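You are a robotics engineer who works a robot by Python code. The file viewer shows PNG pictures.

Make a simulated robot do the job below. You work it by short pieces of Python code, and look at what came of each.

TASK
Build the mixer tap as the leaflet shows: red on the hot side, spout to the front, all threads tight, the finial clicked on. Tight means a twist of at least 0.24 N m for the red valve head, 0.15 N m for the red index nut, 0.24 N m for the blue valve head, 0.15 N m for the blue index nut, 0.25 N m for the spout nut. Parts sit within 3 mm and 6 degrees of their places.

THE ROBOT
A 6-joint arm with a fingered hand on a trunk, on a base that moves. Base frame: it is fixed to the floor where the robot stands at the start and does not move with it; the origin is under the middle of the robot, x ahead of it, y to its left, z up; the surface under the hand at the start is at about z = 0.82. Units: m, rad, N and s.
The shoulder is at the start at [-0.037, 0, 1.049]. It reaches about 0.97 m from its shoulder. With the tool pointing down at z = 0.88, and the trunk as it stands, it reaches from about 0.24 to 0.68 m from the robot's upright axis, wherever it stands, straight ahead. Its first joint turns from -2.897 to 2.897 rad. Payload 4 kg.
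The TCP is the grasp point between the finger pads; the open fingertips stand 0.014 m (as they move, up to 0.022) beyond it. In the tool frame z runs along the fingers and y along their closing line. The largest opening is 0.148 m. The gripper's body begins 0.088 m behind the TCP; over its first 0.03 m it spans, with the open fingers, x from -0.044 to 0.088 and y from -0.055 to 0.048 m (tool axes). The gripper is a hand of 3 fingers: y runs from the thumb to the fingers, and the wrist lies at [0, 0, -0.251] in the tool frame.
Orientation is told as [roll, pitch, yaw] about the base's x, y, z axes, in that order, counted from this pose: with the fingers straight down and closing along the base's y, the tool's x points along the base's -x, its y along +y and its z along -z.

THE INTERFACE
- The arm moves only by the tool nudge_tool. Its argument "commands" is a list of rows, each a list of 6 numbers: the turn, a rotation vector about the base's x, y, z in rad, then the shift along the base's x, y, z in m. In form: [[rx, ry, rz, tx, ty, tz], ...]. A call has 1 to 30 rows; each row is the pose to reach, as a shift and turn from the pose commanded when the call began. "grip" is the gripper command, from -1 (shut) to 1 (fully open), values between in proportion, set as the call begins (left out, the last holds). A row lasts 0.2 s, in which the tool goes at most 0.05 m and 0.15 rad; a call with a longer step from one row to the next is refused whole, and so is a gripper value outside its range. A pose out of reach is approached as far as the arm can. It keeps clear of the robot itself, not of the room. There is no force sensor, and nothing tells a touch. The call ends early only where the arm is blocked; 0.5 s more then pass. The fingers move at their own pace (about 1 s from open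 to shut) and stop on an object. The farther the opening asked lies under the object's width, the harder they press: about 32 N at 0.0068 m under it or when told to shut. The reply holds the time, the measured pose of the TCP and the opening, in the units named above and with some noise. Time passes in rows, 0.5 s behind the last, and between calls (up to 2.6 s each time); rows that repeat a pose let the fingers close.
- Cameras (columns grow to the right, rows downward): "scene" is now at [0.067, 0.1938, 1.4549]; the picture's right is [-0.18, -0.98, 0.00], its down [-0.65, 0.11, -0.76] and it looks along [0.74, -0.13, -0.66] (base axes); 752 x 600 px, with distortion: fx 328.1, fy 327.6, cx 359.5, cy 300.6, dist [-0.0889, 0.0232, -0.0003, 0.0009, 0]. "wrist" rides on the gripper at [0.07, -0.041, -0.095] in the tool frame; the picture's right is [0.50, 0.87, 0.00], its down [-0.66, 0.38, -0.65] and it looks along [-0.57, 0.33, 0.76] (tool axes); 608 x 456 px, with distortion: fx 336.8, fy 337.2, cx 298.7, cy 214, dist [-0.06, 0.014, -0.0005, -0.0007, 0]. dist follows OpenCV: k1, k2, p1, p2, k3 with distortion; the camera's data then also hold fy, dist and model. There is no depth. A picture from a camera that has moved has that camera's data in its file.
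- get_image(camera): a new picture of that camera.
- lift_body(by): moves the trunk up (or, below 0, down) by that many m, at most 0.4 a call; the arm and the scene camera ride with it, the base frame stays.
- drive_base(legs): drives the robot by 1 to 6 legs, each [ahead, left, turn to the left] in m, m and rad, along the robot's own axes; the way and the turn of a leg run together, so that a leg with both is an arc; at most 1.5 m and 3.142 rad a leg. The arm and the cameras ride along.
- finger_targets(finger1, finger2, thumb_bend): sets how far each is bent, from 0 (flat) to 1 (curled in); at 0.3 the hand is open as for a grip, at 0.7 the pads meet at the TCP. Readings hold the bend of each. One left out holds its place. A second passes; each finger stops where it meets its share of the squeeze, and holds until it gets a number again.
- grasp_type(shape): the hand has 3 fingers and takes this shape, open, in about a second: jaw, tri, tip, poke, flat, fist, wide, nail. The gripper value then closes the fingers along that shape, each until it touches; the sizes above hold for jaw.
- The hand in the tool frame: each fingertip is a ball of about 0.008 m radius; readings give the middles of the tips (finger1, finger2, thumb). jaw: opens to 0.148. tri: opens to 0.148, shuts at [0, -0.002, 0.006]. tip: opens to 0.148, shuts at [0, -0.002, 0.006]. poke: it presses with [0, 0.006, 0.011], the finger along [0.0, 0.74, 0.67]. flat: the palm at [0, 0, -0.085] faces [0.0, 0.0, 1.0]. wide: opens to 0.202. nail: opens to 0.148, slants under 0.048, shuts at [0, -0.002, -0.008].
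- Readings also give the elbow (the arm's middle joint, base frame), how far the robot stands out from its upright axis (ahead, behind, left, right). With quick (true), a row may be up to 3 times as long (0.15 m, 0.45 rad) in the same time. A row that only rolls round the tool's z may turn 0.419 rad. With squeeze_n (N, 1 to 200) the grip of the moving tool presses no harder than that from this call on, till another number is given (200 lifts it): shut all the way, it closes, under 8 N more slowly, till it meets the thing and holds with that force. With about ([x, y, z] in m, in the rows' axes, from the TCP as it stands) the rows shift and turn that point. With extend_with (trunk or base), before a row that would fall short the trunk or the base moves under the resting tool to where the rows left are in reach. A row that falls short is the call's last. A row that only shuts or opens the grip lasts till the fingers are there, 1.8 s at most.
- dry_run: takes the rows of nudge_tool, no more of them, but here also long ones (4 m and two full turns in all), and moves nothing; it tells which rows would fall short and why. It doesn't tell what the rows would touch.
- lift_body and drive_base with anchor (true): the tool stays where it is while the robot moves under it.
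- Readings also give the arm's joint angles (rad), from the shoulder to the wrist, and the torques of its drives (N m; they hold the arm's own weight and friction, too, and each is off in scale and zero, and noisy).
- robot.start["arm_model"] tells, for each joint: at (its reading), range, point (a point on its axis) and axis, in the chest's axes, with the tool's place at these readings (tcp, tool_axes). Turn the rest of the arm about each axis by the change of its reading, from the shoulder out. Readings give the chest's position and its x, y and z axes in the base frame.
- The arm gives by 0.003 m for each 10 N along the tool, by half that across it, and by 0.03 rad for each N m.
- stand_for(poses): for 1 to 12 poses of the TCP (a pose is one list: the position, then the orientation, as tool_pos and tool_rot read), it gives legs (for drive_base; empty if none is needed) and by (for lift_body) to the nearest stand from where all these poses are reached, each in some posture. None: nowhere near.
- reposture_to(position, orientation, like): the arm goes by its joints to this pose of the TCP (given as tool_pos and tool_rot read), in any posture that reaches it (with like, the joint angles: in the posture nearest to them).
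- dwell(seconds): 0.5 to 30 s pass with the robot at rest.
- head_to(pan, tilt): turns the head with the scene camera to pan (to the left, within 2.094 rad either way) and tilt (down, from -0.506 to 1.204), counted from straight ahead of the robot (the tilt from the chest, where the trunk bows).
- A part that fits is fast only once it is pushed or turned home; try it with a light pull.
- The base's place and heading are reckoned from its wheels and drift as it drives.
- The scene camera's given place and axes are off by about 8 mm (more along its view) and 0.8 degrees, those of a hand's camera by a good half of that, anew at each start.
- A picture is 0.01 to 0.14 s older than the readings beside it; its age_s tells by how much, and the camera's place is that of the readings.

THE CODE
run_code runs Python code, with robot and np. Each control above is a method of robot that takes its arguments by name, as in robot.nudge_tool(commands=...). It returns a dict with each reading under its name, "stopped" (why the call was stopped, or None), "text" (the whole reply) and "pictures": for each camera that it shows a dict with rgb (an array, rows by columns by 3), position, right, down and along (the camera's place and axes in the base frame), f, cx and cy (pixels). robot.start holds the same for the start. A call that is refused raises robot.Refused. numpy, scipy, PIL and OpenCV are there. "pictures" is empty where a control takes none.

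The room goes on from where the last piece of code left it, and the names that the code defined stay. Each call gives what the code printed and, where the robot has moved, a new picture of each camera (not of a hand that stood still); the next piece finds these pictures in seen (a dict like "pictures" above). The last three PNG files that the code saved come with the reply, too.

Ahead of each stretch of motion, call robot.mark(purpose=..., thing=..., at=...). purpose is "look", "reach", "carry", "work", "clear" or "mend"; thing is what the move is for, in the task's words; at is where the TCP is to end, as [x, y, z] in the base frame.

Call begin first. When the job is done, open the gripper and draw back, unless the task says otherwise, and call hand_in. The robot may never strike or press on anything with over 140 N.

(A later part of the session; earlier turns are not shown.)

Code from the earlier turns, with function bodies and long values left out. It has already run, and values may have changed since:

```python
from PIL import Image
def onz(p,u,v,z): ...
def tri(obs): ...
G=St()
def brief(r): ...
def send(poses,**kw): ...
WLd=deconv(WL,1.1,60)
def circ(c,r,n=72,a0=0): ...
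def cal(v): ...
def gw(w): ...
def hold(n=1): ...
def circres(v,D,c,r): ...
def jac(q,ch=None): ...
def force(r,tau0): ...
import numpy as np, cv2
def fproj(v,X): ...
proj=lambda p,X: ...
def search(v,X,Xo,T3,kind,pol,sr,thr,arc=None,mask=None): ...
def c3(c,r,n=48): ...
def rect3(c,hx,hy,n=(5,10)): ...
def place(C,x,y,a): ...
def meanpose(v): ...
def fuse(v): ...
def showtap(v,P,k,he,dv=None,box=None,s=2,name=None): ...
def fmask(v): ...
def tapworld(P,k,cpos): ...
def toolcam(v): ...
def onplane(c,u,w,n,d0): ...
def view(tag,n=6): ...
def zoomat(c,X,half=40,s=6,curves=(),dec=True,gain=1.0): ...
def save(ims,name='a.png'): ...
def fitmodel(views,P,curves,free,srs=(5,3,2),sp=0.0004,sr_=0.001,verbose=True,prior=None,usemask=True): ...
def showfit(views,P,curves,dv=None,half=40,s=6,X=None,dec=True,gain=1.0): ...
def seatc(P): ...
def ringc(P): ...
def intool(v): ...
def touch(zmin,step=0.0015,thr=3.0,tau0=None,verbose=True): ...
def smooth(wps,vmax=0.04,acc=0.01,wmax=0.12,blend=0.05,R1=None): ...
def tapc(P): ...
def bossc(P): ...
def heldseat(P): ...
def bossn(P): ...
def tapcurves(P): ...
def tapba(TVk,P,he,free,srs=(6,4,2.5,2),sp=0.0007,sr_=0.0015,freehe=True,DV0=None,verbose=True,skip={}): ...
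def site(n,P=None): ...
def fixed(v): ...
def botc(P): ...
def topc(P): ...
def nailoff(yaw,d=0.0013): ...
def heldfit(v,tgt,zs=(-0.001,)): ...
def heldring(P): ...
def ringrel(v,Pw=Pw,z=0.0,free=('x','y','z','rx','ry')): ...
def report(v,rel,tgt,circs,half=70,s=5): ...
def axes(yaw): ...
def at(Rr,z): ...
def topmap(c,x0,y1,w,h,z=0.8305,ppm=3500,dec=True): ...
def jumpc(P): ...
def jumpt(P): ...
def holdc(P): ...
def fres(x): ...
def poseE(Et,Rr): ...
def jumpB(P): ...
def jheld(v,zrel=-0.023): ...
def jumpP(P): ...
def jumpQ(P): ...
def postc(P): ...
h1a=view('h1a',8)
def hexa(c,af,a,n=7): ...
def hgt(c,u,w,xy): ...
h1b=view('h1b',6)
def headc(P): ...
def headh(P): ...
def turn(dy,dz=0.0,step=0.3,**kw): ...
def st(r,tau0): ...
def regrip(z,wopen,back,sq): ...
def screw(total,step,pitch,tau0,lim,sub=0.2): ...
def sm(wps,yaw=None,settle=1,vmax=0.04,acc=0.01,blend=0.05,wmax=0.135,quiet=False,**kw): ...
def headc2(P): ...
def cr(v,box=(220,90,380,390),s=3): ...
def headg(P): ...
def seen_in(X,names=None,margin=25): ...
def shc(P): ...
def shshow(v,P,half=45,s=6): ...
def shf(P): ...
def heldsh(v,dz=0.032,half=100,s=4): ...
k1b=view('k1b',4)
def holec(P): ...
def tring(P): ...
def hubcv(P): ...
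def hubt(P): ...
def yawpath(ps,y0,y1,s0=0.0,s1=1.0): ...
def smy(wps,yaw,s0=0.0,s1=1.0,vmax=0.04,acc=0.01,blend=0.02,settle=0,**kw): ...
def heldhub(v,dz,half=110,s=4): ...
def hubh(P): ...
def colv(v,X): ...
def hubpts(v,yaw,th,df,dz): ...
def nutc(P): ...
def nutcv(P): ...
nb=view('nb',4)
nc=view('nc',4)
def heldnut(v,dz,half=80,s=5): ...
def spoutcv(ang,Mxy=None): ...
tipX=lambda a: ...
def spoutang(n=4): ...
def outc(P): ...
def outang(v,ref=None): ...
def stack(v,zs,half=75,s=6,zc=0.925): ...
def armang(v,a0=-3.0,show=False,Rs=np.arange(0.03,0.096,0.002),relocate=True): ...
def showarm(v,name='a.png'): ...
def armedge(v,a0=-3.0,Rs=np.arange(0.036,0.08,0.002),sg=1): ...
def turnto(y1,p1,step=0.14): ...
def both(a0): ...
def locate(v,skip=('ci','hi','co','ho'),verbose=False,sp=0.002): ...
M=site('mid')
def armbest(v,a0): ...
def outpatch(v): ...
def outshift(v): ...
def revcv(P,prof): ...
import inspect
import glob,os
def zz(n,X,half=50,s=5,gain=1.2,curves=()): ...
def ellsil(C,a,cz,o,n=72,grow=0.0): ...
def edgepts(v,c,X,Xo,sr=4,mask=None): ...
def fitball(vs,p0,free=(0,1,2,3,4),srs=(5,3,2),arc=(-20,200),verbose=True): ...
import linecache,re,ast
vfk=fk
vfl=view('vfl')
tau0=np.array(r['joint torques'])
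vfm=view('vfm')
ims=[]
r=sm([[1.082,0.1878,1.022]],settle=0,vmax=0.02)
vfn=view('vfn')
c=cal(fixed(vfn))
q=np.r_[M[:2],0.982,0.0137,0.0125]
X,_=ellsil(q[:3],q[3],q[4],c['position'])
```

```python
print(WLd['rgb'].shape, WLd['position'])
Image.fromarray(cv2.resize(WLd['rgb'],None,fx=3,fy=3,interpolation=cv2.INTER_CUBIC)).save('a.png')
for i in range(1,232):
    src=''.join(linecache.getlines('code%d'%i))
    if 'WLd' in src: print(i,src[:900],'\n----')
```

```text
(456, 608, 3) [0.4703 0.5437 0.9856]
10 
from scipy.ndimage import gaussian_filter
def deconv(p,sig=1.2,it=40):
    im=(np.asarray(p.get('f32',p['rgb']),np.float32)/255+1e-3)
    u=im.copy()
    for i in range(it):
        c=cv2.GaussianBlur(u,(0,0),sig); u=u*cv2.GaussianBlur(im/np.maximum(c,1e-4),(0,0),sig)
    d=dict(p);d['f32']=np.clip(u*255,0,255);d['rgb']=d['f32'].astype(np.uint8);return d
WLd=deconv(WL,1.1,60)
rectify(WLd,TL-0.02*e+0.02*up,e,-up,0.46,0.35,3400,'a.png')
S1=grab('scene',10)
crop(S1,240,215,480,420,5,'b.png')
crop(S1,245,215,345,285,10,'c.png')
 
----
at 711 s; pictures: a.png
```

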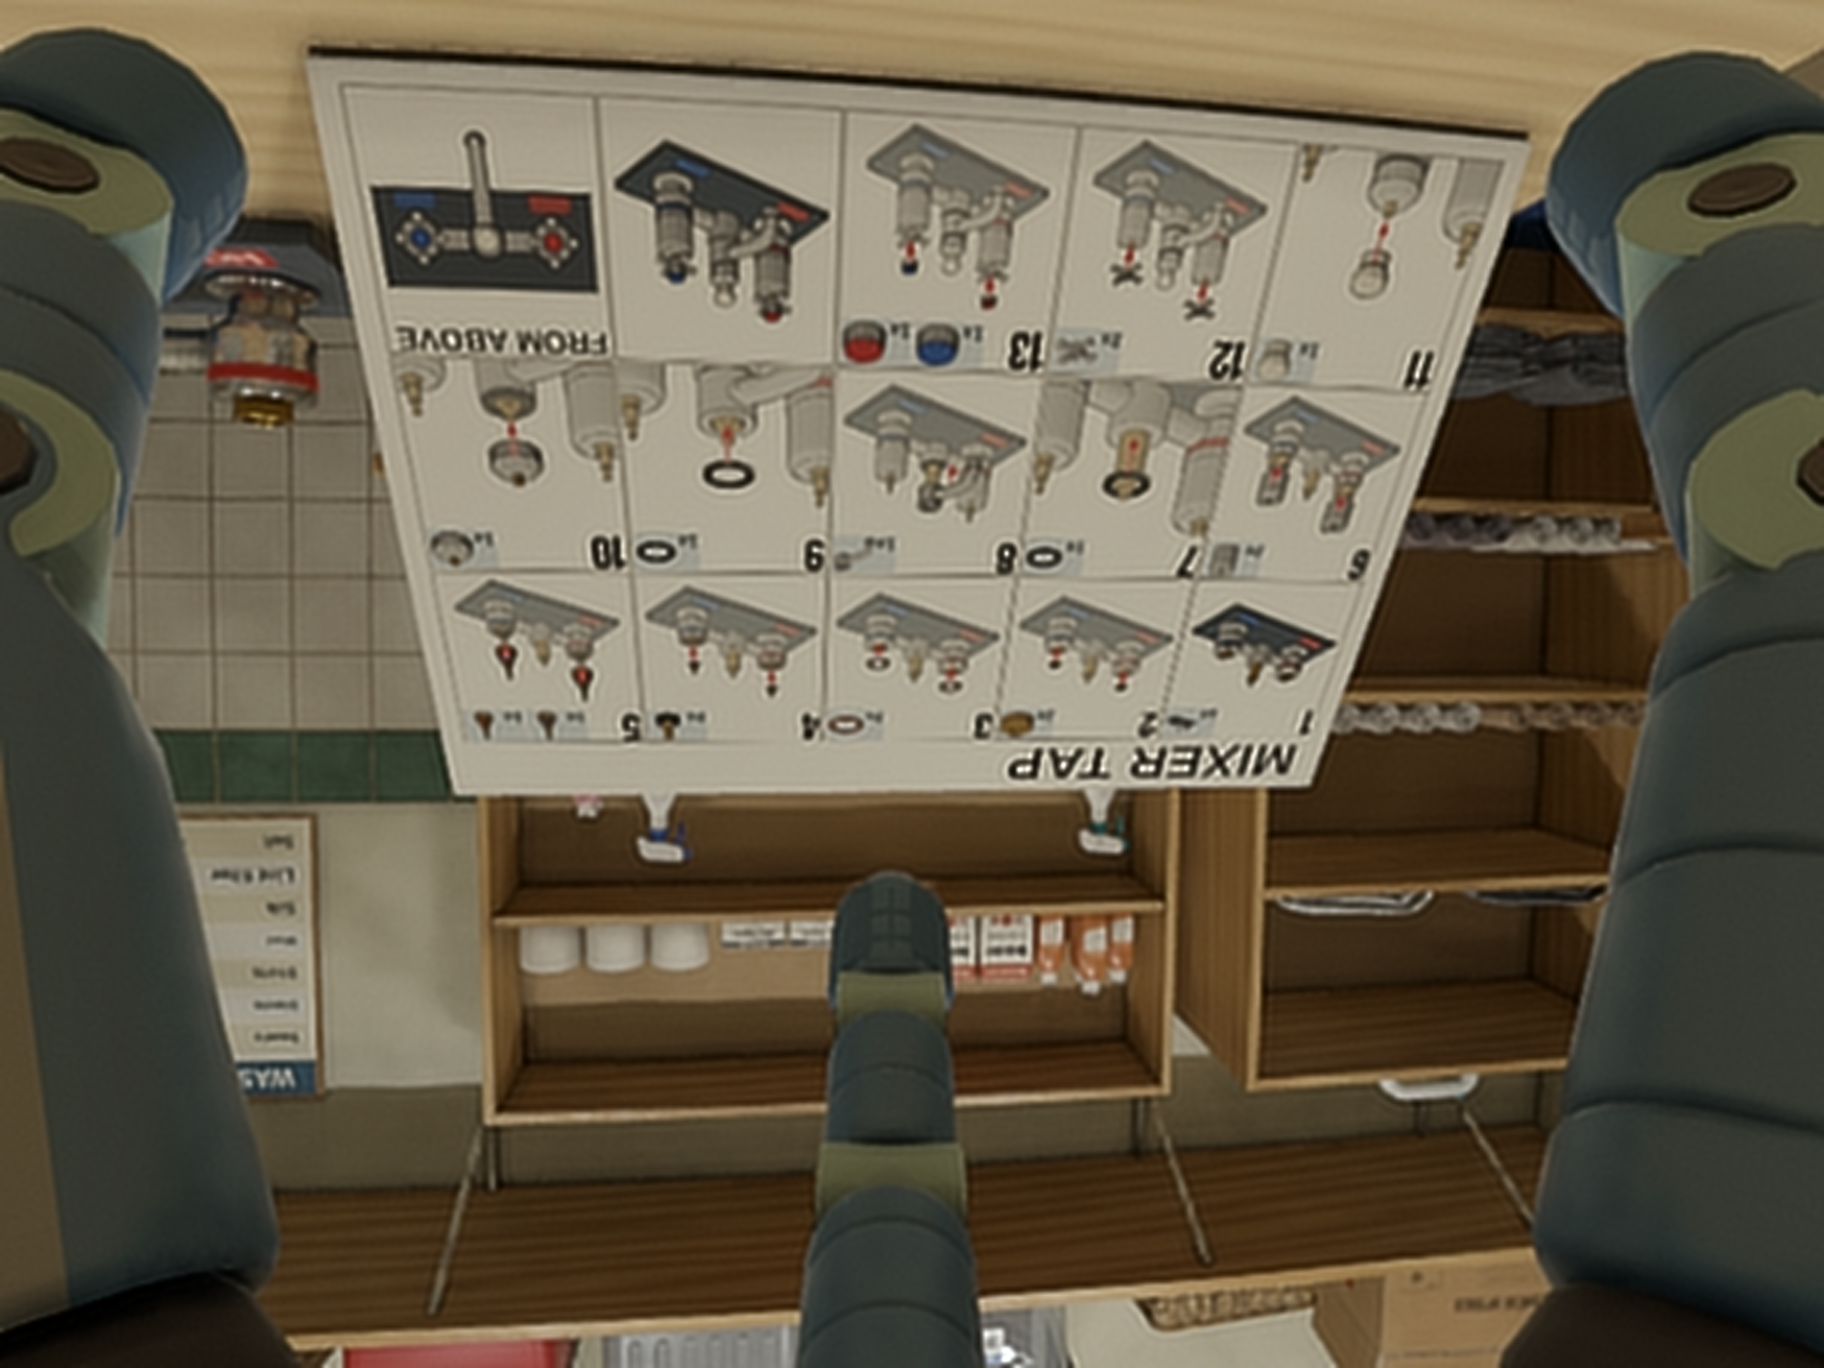

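```python
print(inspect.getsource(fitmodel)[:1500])
def pick(n,X,half,s,px,py):
    c=cal(globals()[n]);u=proj(c,X)[0];x0=int(np.clip(u[0]-half,0,608-2*half));y0=int(np.clip(u[1]-half,0,456-2*half));return (c,(px+0.5)/s-0.5+x0,(py+0.5)/s-0.5+y0)
X0=(0.82,-0.025,0.846)
print(tri([pick('h1b',X0,75,6,670,308),pick('nc',X0,75,6,1362-900,408)]))
for n in ['h1b','h1d','nc','na']: print(n,cal(globals()[n])['position'],globals()[n]['pt'])
```

```text
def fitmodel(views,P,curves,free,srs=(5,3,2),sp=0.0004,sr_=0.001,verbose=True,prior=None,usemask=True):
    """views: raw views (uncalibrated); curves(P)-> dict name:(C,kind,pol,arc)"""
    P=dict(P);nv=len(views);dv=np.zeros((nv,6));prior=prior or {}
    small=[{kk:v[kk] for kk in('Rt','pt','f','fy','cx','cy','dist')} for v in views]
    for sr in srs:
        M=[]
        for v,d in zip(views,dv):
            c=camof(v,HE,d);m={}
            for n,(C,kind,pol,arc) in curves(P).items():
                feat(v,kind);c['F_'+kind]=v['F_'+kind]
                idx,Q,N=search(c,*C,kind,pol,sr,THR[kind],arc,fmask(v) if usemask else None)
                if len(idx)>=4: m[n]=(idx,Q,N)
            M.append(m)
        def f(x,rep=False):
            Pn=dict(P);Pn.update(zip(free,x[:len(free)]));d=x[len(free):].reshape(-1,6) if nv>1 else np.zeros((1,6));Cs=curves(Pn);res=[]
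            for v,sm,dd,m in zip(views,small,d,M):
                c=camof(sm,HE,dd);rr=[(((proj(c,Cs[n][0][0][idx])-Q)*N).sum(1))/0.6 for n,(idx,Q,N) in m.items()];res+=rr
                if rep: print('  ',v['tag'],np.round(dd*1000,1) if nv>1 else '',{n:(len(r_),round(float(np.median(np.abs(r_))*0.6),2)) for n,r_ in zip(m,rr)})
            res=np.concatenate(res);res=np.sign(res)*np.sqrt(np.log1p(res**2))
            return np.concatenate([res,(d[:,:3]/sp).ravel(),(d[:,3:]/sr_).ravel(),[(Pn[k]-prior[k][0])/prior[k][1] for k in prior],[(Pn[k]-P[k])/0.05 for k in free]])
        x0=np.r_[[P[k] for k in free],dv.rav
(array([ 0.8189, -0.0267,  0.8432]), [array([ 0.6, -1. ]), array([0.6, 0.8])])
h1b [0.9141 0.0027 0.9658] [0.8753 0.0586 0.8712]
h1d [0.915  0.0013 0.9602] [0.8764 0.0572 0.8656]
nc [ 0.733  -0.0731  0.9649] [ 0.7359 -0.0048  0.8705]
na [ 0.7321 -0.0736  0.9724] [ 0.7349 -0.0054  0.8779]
at 711 s; pictures: none, as the robot has not moved
```

```python
def hcv(P,o=None):
    x,y,z=P['x'],P['y'],P['z'];cv=[circ([x,y,z+P['h']],P['rt']),circ([x,y,z+P['h']],P['ri']),circ([x,y,z],P['rh'])]
    S=[]
    for k in range(4):
        a=P['a']+k*np.pi/2;u=np.array([np.cos(a),np.sin(a),0]);C=np.array([x,y,z+P['ha']])+u*P['L']
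        if o is not None:
            X,_=ellsil(C,P['rb'],P['rb'],o,36);cv.append(np.vstack([X,X[:1]]))
    return cv
def hshow(vs,P,half=100,s=4.5,gain=1.3):
    return [zoomat(cal(v),[P['x'],P['y'],P['z']+0.008],half,s,hcv(P,cal(v)['position']),gain=gain)[0] for v in vs]
B=[tri([pick('h1b',X0,75,6,*a),pick('nc',X0,75,6,b[0]-900,b[1])]) for a,b in [((290,105),(1110,470)),((310,635),(1725,270))]]
print(B)
B=[tri([pick('h1b',X0,75,6,*a),pick('nc',X0,75,6,b[0]-900,b[1])]) for a,b in [((310,635),(1110,470)),((850,450),(1725,270))]]
print(B)
for n,q in [('h1b',(290,105)),('h1b',(310,635)),('nc',(210,470)),('nc',(825,270))]: 
    X=onz(*pick(n,X0,75,6,*q),0.837);print(n,X,np.hypot(X[0]-0.8189,X[1]+0.0267),np.degrees(np.arctan2(X[1]+0.0267,X[0]-0.8189)))
```

```text
[(array([ 0.8431, -0.0208,  0.8369]), [array([ 0.9, -1.7]), array([1.1, 1.2])]), (array([ 0.8033, -0.0141,  0.8175]), [array([ 15.7, -25.6]), array([13.2, 26.1])])]
[(array([ 0.8296, -0.0139,  0.851 ]), [array([ 22.9, -36.5]), array([21.2, 32. ])]), (array([ 0.7958, -0.0314,  0.8367]), [array([ 1.4, -2.1]), array([1.3, 2. ])])]
h1b [ 0.8429 -0.0203  0.837 ] 0.02487719355838778 14.919560075305288
h1b [ 0.8137 -0.0021  0.837 ] 0.02511042972913327 101.88346766766695
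nc [ 0.8432 -0.0214  0.837 ] 0.02486502881127956 12.361515694518964
nc [ 0.7959 -0.0323  0.837 ] 0.02369405768660054 -166.3884350250797
at 711 s; pictures: none, as the robot has not moved
```

```python
HB=dict(x=0.8192,y=-0.0267,z=0.8305,h=0.0128,rt=0.0105,ri=0.0055,rh=0.0115,ha=0.0065,L=0.0245,rb=0.006,a=np.radians(13.3))
save(hshow([h1b,nc],HB,85,5),'a.png')
HA=dict(HB,x=0.797,y=0.150,a=0.0)
save([topmap(cal(v),0.74,0.21,0.12,0.12,0.837,4000) for v in (nb,nc,k1b,h1a)],'b.png')
```

```text
at 711 s; pictures: a.png, b.png
```

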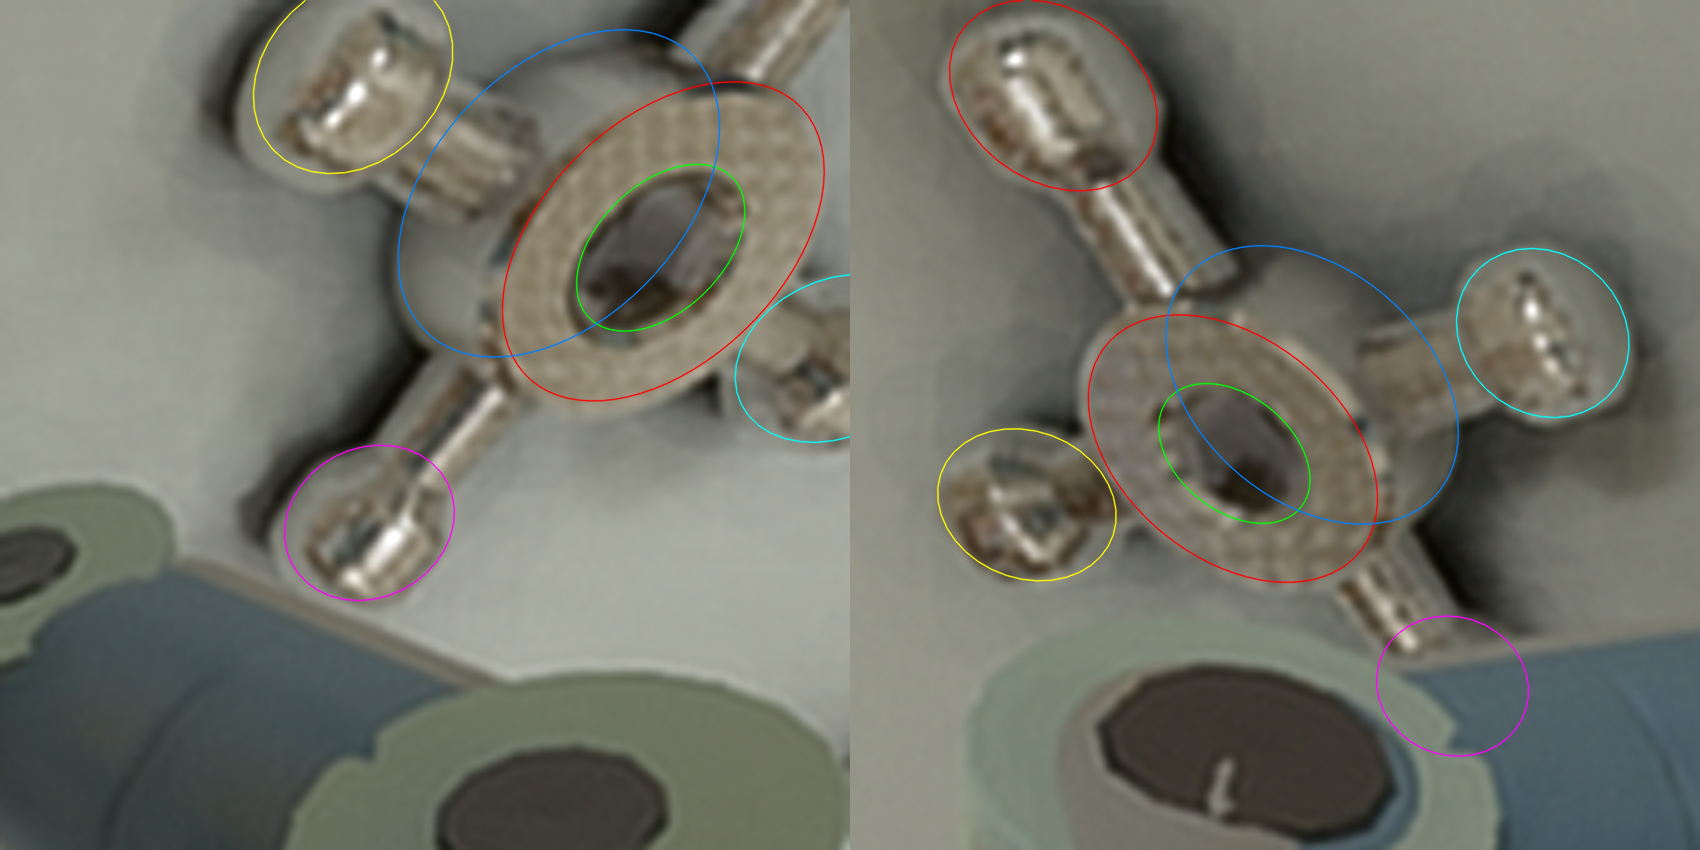

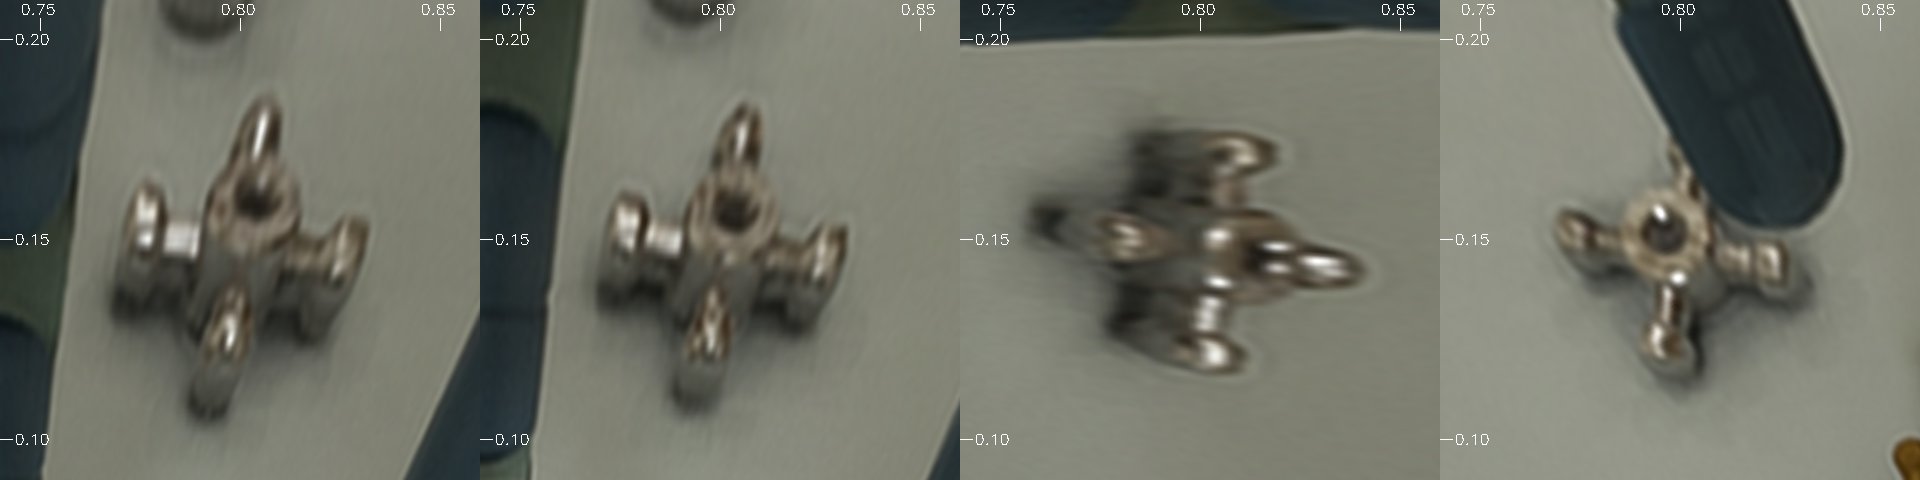

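```python
HA=dict(HB,x=0.800,y=0.147,a=np.radians(-9))
def hgrip(P,yaw,off=0.0105): return np.array([P['x'],P['y']])-off*axes(yaw)[1][:2]
yawA=np.radians(-84);g=hgrip(HA,yawA)
robot.mark(purpose='reach',thing='cross handle',at=[g[0],g[1],0.8447])
r=smy([[1.02,0.182,1.022],[0.83,0.16,0.93],[g[0]-0.0015,g[1]+0.0005,0.878]],yawA,0.15,0.9,blend=0.04,settle=1,grip=gw(0.056))
va1=view('va1');print(va1['pt'])
save(hshow([va1],HA,100,4.5)+[topmap(cal(va1),0.755,0.192,0.09,0.09,0.837,10000)],'a.png')
```

```text
14 0.0346 p [0.7924 0.1549 0.8778] rpy [-0.003 -0.003 -1.465] w 0.0552 q [-0.02  0.83  0.    1.57  0.    0.68  1.6 ] stop None t 714.5
[0.793  0.1549 0.878 ]
at 715 s; pictures: scene, wrist, a.png
```

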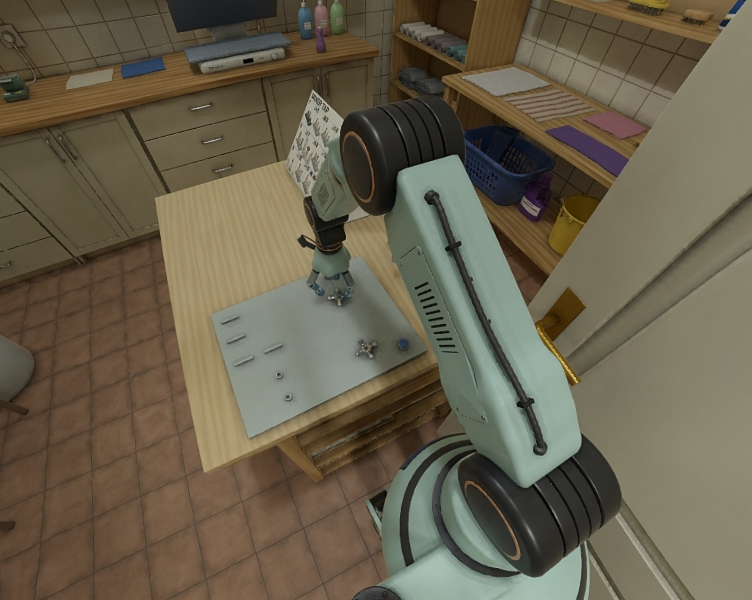

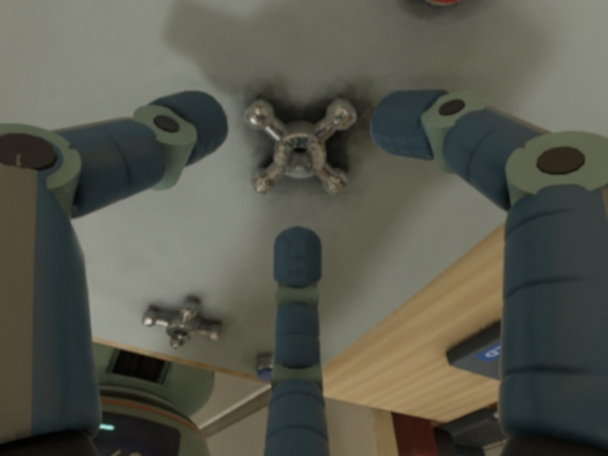

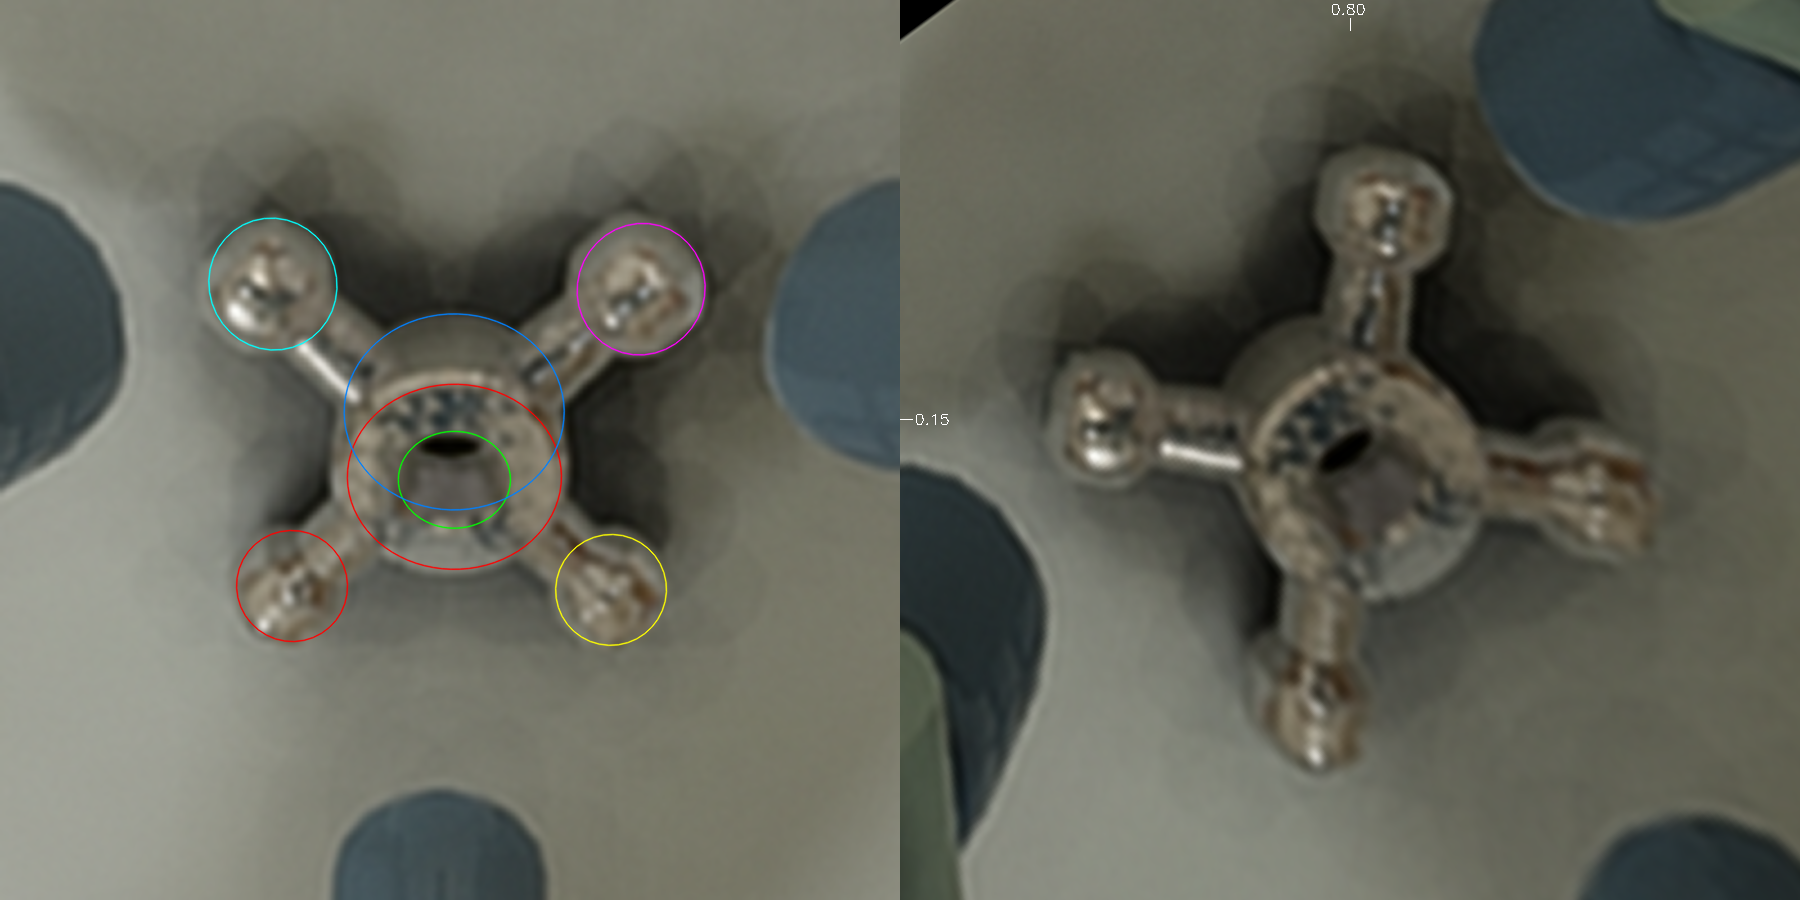

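```python
HA.update(x=0.7999,y=0.1471,a=np.radians(-8.4))
r=sm([[0.7932,0.1565,0.8450]],settle=0,vmax=0.014,acc=0.007)
va2=view('va2');print(va2['pt'],hgrip(HA,G.yaw))
tau0=np.array(r['joint torques'])
r=send(hold(3),grip=-1,squeeze_n=6);print(brief(r),r['fingertips'],np.round(force(r,tau0),1))
va3=view('va3');print(va3['pt'])
save(hshow([va2,va3],HA,100,4.5),'a.png')
```

```text
5 p [0.7938 0.1572 0.8446] rpy [-0.004 -0.001 -1.465] w 0.0552 q [-0.02  0.9   0.    1.55  0.    0.63  1.6 ] stop None t 715.8
[0.7942 0.1568 0.8452] [0.7937 0.1556]
p [0.7937 0.1571 0.8447] rpy [-0.004 -0.001 -1.465] w 0.0409 q [-0.02  0.9   0.    1.55  0.    0.63  1.6 ] stop None t 717.0 [[0.024, 0.0138, 0.0062], [-0.0247, 0.0152, 0.0063], [-0.0003, -0.0279, 0.0059]] [ 0.  -0.5  0.2]
[0.7941 0.1568 0.8452]
at 717 s; pictures: scene, wrist, a.png
```

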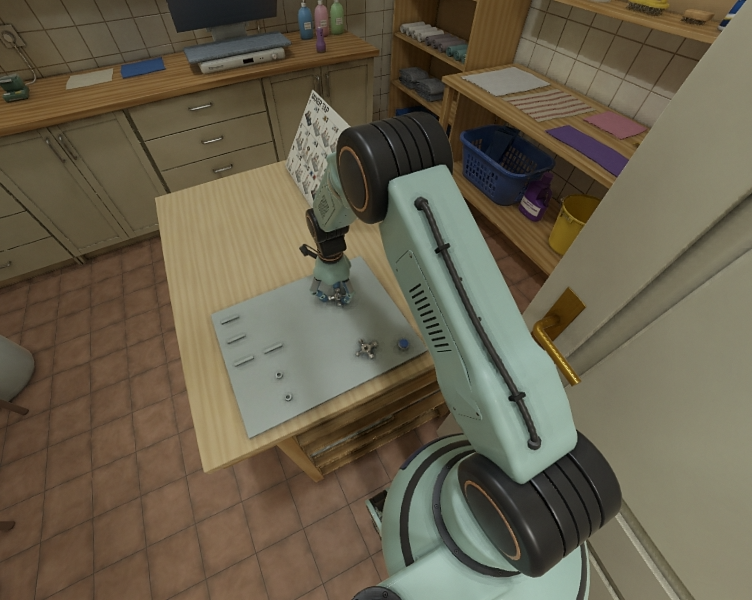

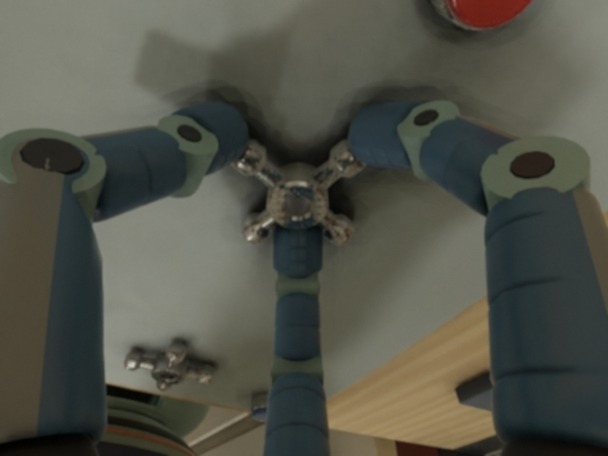

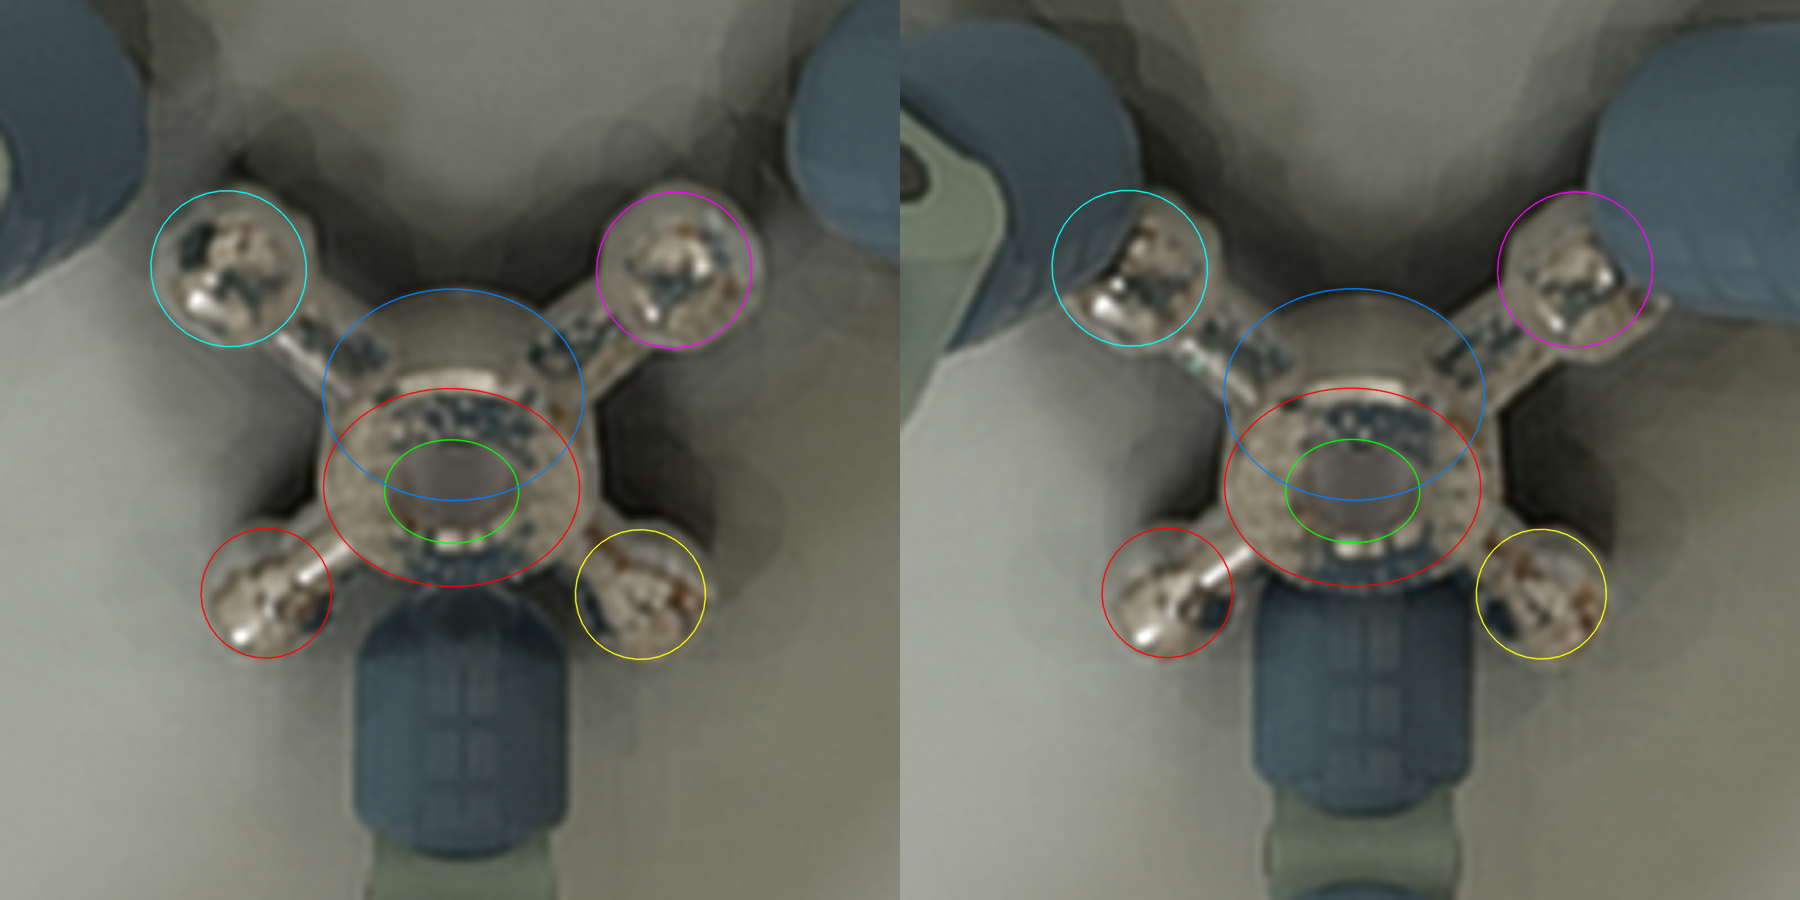

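```python
r=send(hold(1),grip=-1,squeeze_n=14);print(brief(r),r['fingertips'])
va4=view('va4')
robot.mark(purpose='carry',thing='cross handle',at=[1.065,0.274,0.966])
r=sm([[0.7932,0.1565,0.875]],settle=0,vmax=0.012,acc=0.006);print(r['fingertips'])
va5=view('va5')
d=va5['pt']-va4['pt'];HA2=dict(HA,x=HA['x']+d[0],y=HA['y']+d[1],z=HA['z']+d[2])
save(hshow([va4],HA,100,4.5)+hshow([va5],HA2,100,4.5),'a.png')
```

```text
p [0.7937 0.157  0.8445] rpy [-0.004 -0.001 -1.465] w 0.0415 q [-0.02  0.9   0.    1.55  0.    0.63  1.6 ] stop None t 717.6 [[0.0239, 0.0125, 0.0053], [-0.0247, 0.0152, 0.0063], [0.0008, -0.0279, 0.005]]
5 p [0.7933 0.1549 0.8754] rpy [-0.004 -0.001 -1.465] w 0.0081 q [-0.02  0.83  0.    1.56  0.    0.68  1.6 ] stop None t 719.1
[[0.0098, 0.0055, 0.0061], [-0.0116, 0.0058, 0.006], [-0.0004, -0.0116, 0.0061]]
at 719 s; pictures: scene, wrist, a.png
```

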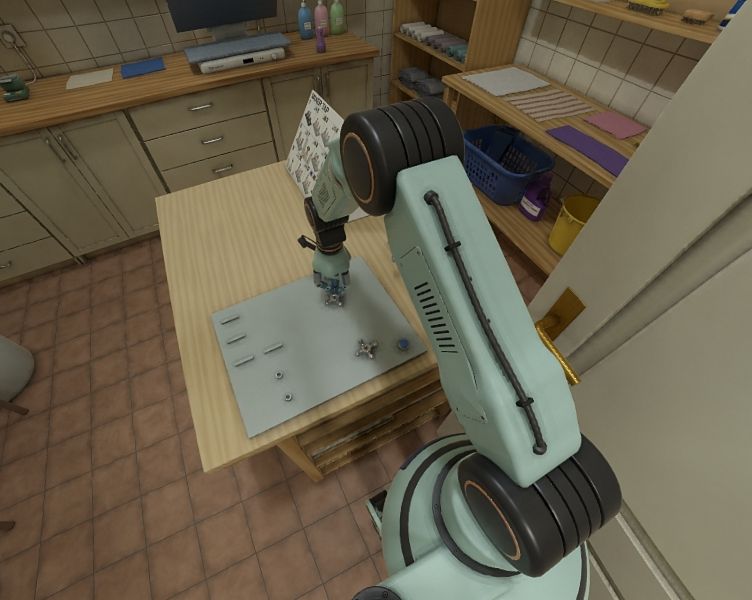

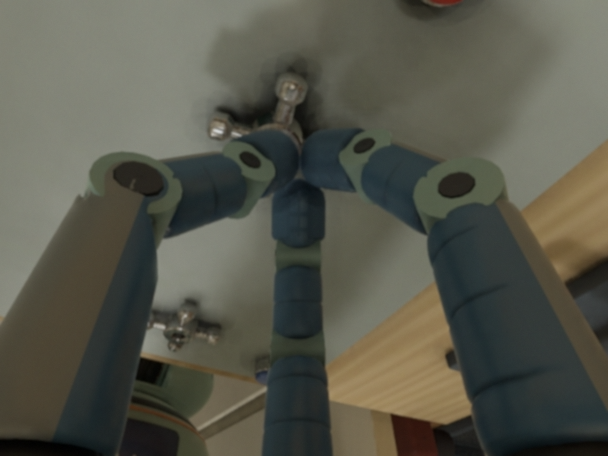

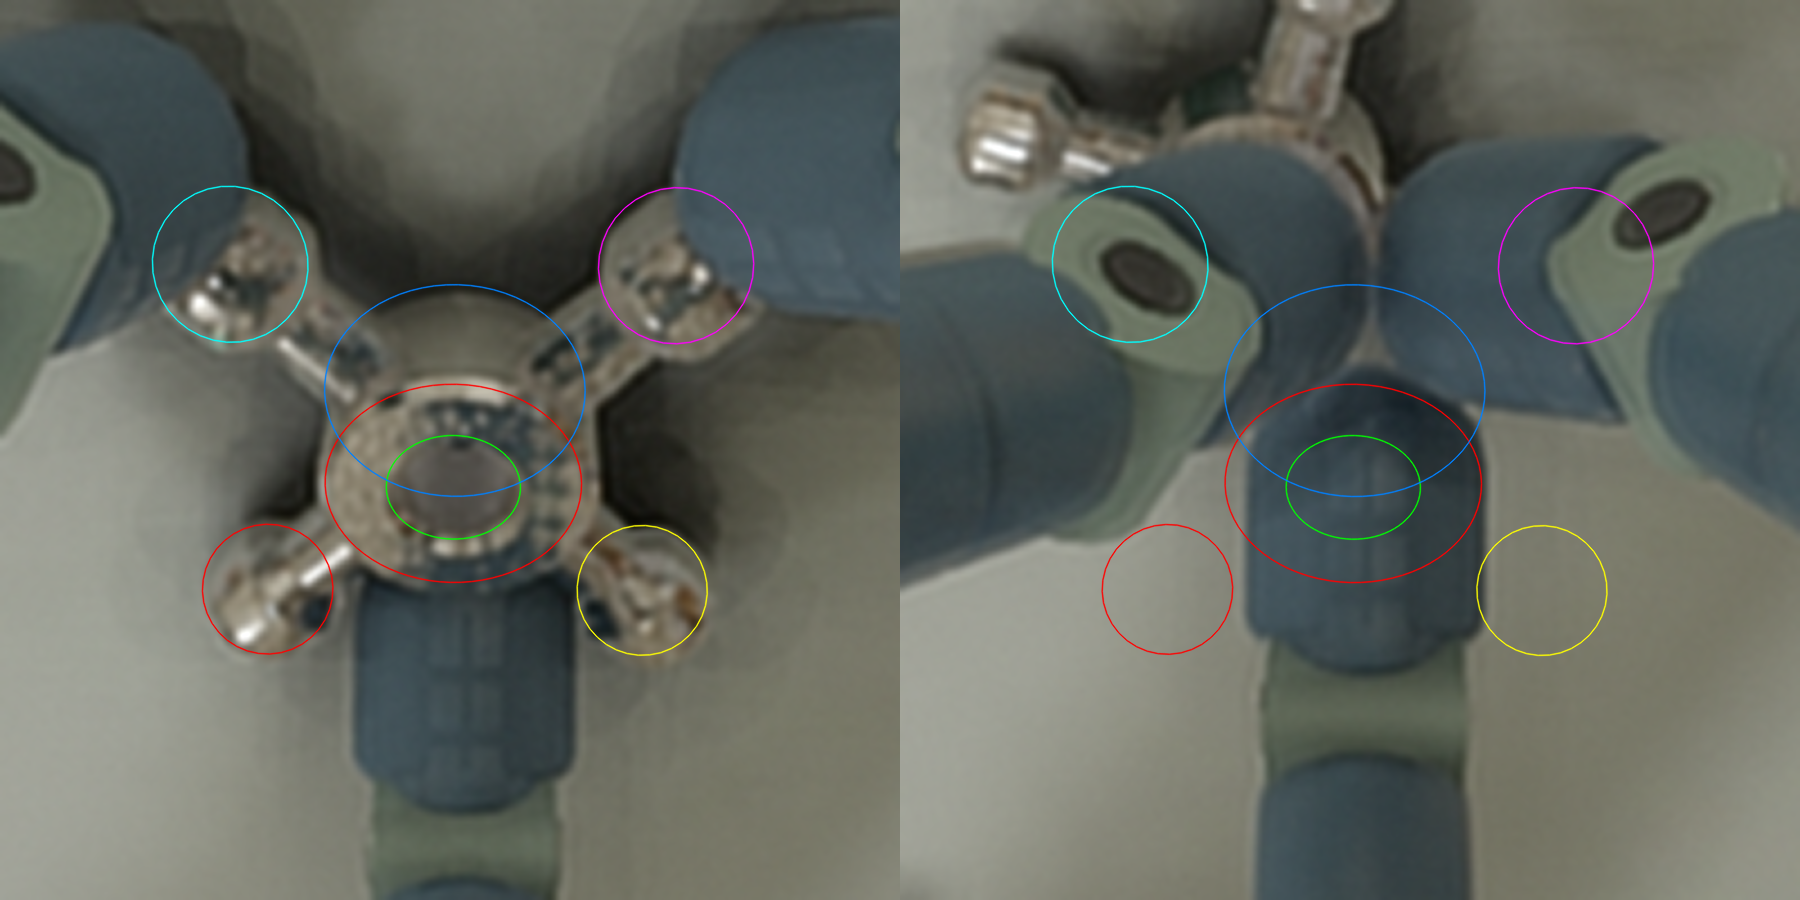

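```python
robot.mark(purpose='mend',thing='cross handle',at=[0.797,0.152,0.8442])
r=send(hold(2),grip=gw(0.042));print(brief(r),r['fingertips'])
print({k:v for k,v in r.items() if k not in('pictures','text')})
va6=view('va6');print(va6['pt'])
save([topmap(cal(va6),0.745,0.195,0.09,0.09,0.837,10000),zoomat(cal(va6),[0.79,0.15,0.838],100,4.5,gain=1.3)[0]],'a.png')
```

```text
p [0.7933 0.1548 0.8753] rpy [-0.004 -0.001 -1.465] w 0.0394 q [-0.02  0.84  0.    1.56  0.    0.68  1.6 ] stop None t 720.4 [[0.0253, 0.0145, 0.007], [-0.025, 0.0135, 0.007], [0.0002, -0.0283, 0.0061]]
{'stopped': None, 'clock': 720.4, 'tool_pos': [0.7933, 0.1548, 0.8753], 'tool_rot': [-0.004, -0.001, -1.465], 'width': 0.0394, 'shape': 'jaw', 'bend': [0.58, 0.59, 0.59], 'fingertips': [[0.0253, 0.0145, 0.007], [-0.025, 0.0135, 0.007], [0.0002, -0.0283, 0.0061]], 'joint angles': [-0.019, 0.836, 0.0, 1.564, 0.002, 0.675, 1.6], 'joint torques': [-0.04, -23.34, 0.37, -5.26, -0.03, -0.11, -0.06], 'elbow': [0.8289, -0.0871, 1.3717], "joints allow a turn about the tool's z of": [1.396, -4.538], 'trunk travel left (down, up)': [-0.317, 0.0], 'robot x, y, heading': [0.8705, -0.3974, 1.692], 'stands out': [0.652, 0.26, 0.354, 0.26], 'chest position': [0.8758, -0.4326, 1.1723], 'chest axes': [[-0.1177, 0.9908, -0.0674], [-0.993, -0.118, 0.0], [-0.008, 0.067, 0.9977]], 'head pan, tilt': [-0.45, 0.949]}
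[0.794  0.1555 0.8749]
at 720 s; pictures: scene, wrist, a.png
```

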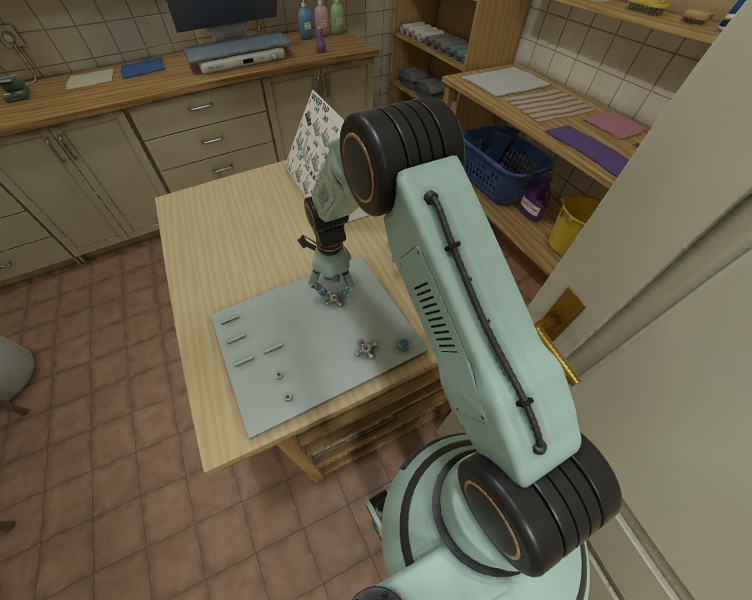

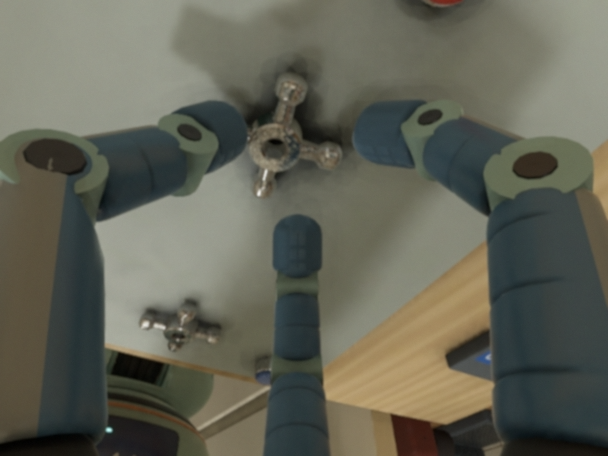

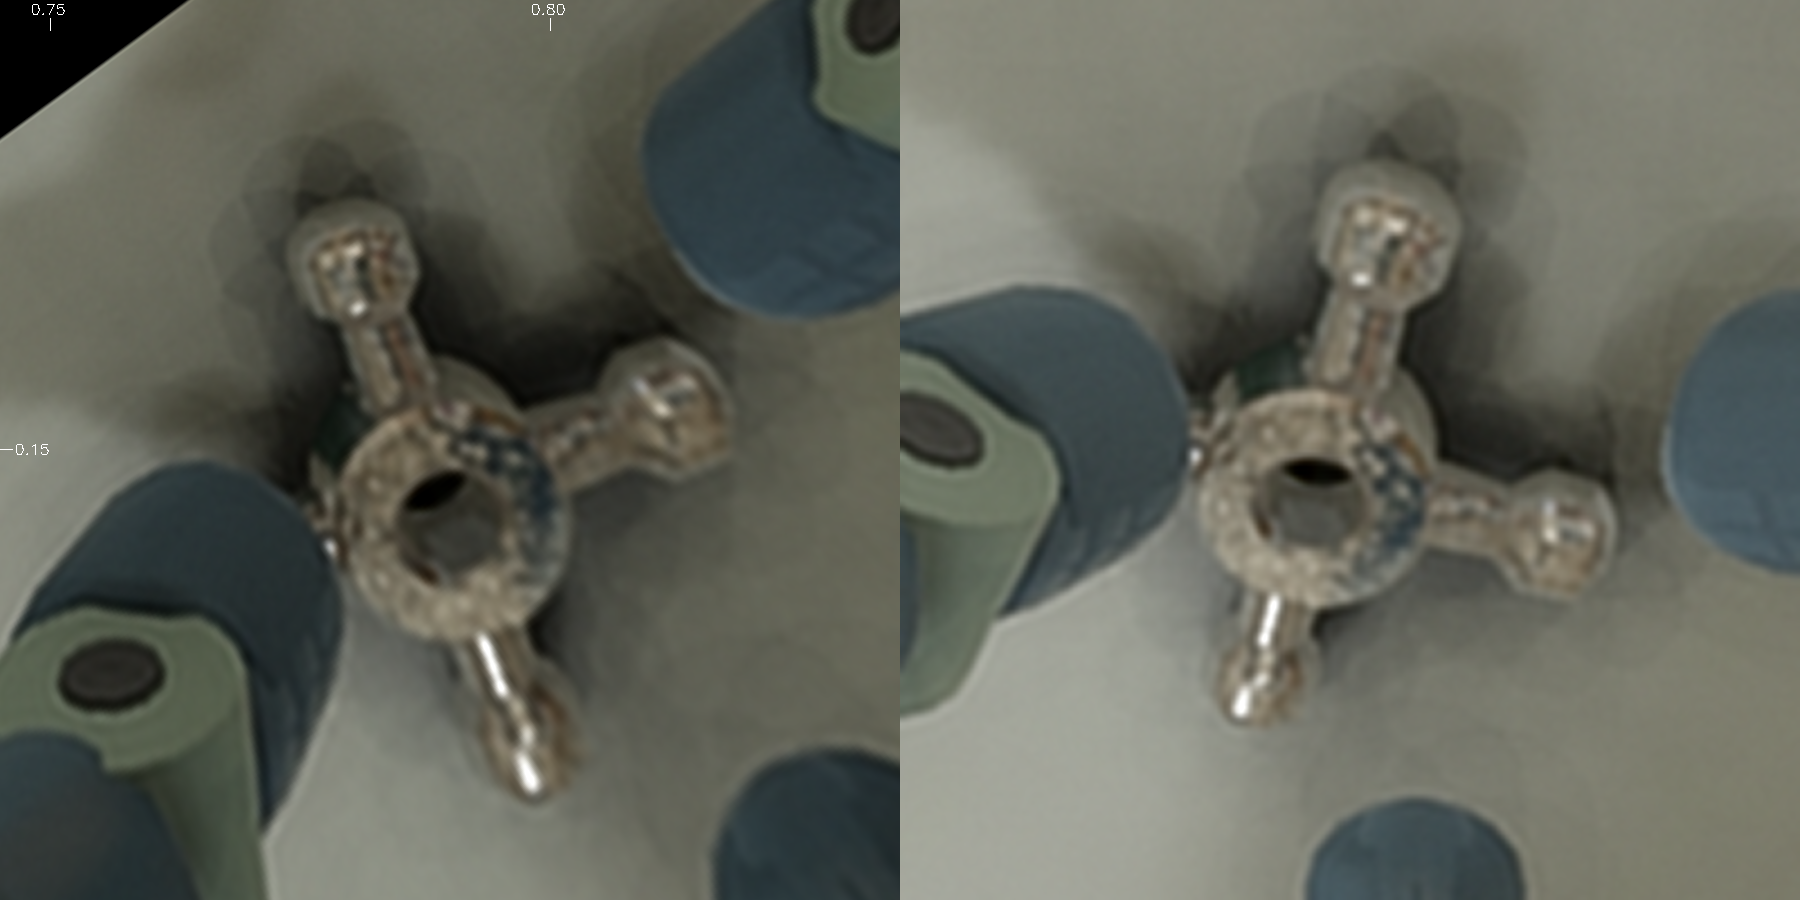

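```python
HA.update(x=0.7888,y=0.1455,a=np.radians(20.2))
yawA=np.radians(-54.8);g=hgrip(HA,yawA,-0.0115)
r=sm([[g[0]-0.0007,g[1]+0.0005,0.861]],yaw=yawA,settle=0,vmax=0.01,acc=0.005,grip=gw(0.036))
va7=view('va7');print(va7['pt'],g,r['fingertips'])
def tipsw(v): return v['pt']+v['tips']@v['Rt'].T
def hplan(v,P,half=0.045):
    im=topmap(cal(v),P['x']-half,P['y']+half,2*half,2*half,P['z']+0.0065,10000).copy()
    px=lambda X:(int((X[0]-P['x']+half)*1e4),int((P['y']+half-X[1])*1e4))
    for t in tipsw(v): cv2.circle(im,px(t),95,(255,255,0),1)
    for k in range(4):
        a=P['a']+k*np.pi/2;cv2.circle(im,px([P['x']+P['L']*np.cos(a),P['y']+P['L']*np.sin(a)]),60,(255,0,0),1)
    cv2.circle(im,px([P['x'],P['y']]),113,(0,255,0),1);return im
save(hshow([va7],HA,100,4.5)+[hplan(va7,HA)],'a.png')
```

```text
7 p [0.7988 0.1403 0.8602] rpy [-0.002  0.004 -0.954] w 0.0362 q [-0.01  0.83  0.    1.63  0.    0.61  1.08] stop None t 722.3
[0.7997 0.1408 0.8601] [0.7992 0.1407] [[0.0227, 0.0139, 0.0057], [-0.0222, 0.0134, 0.0053], [0.0001, -0.0258, 0.0055]]
at 722 s; pictures: scene, wrist, a.png
```

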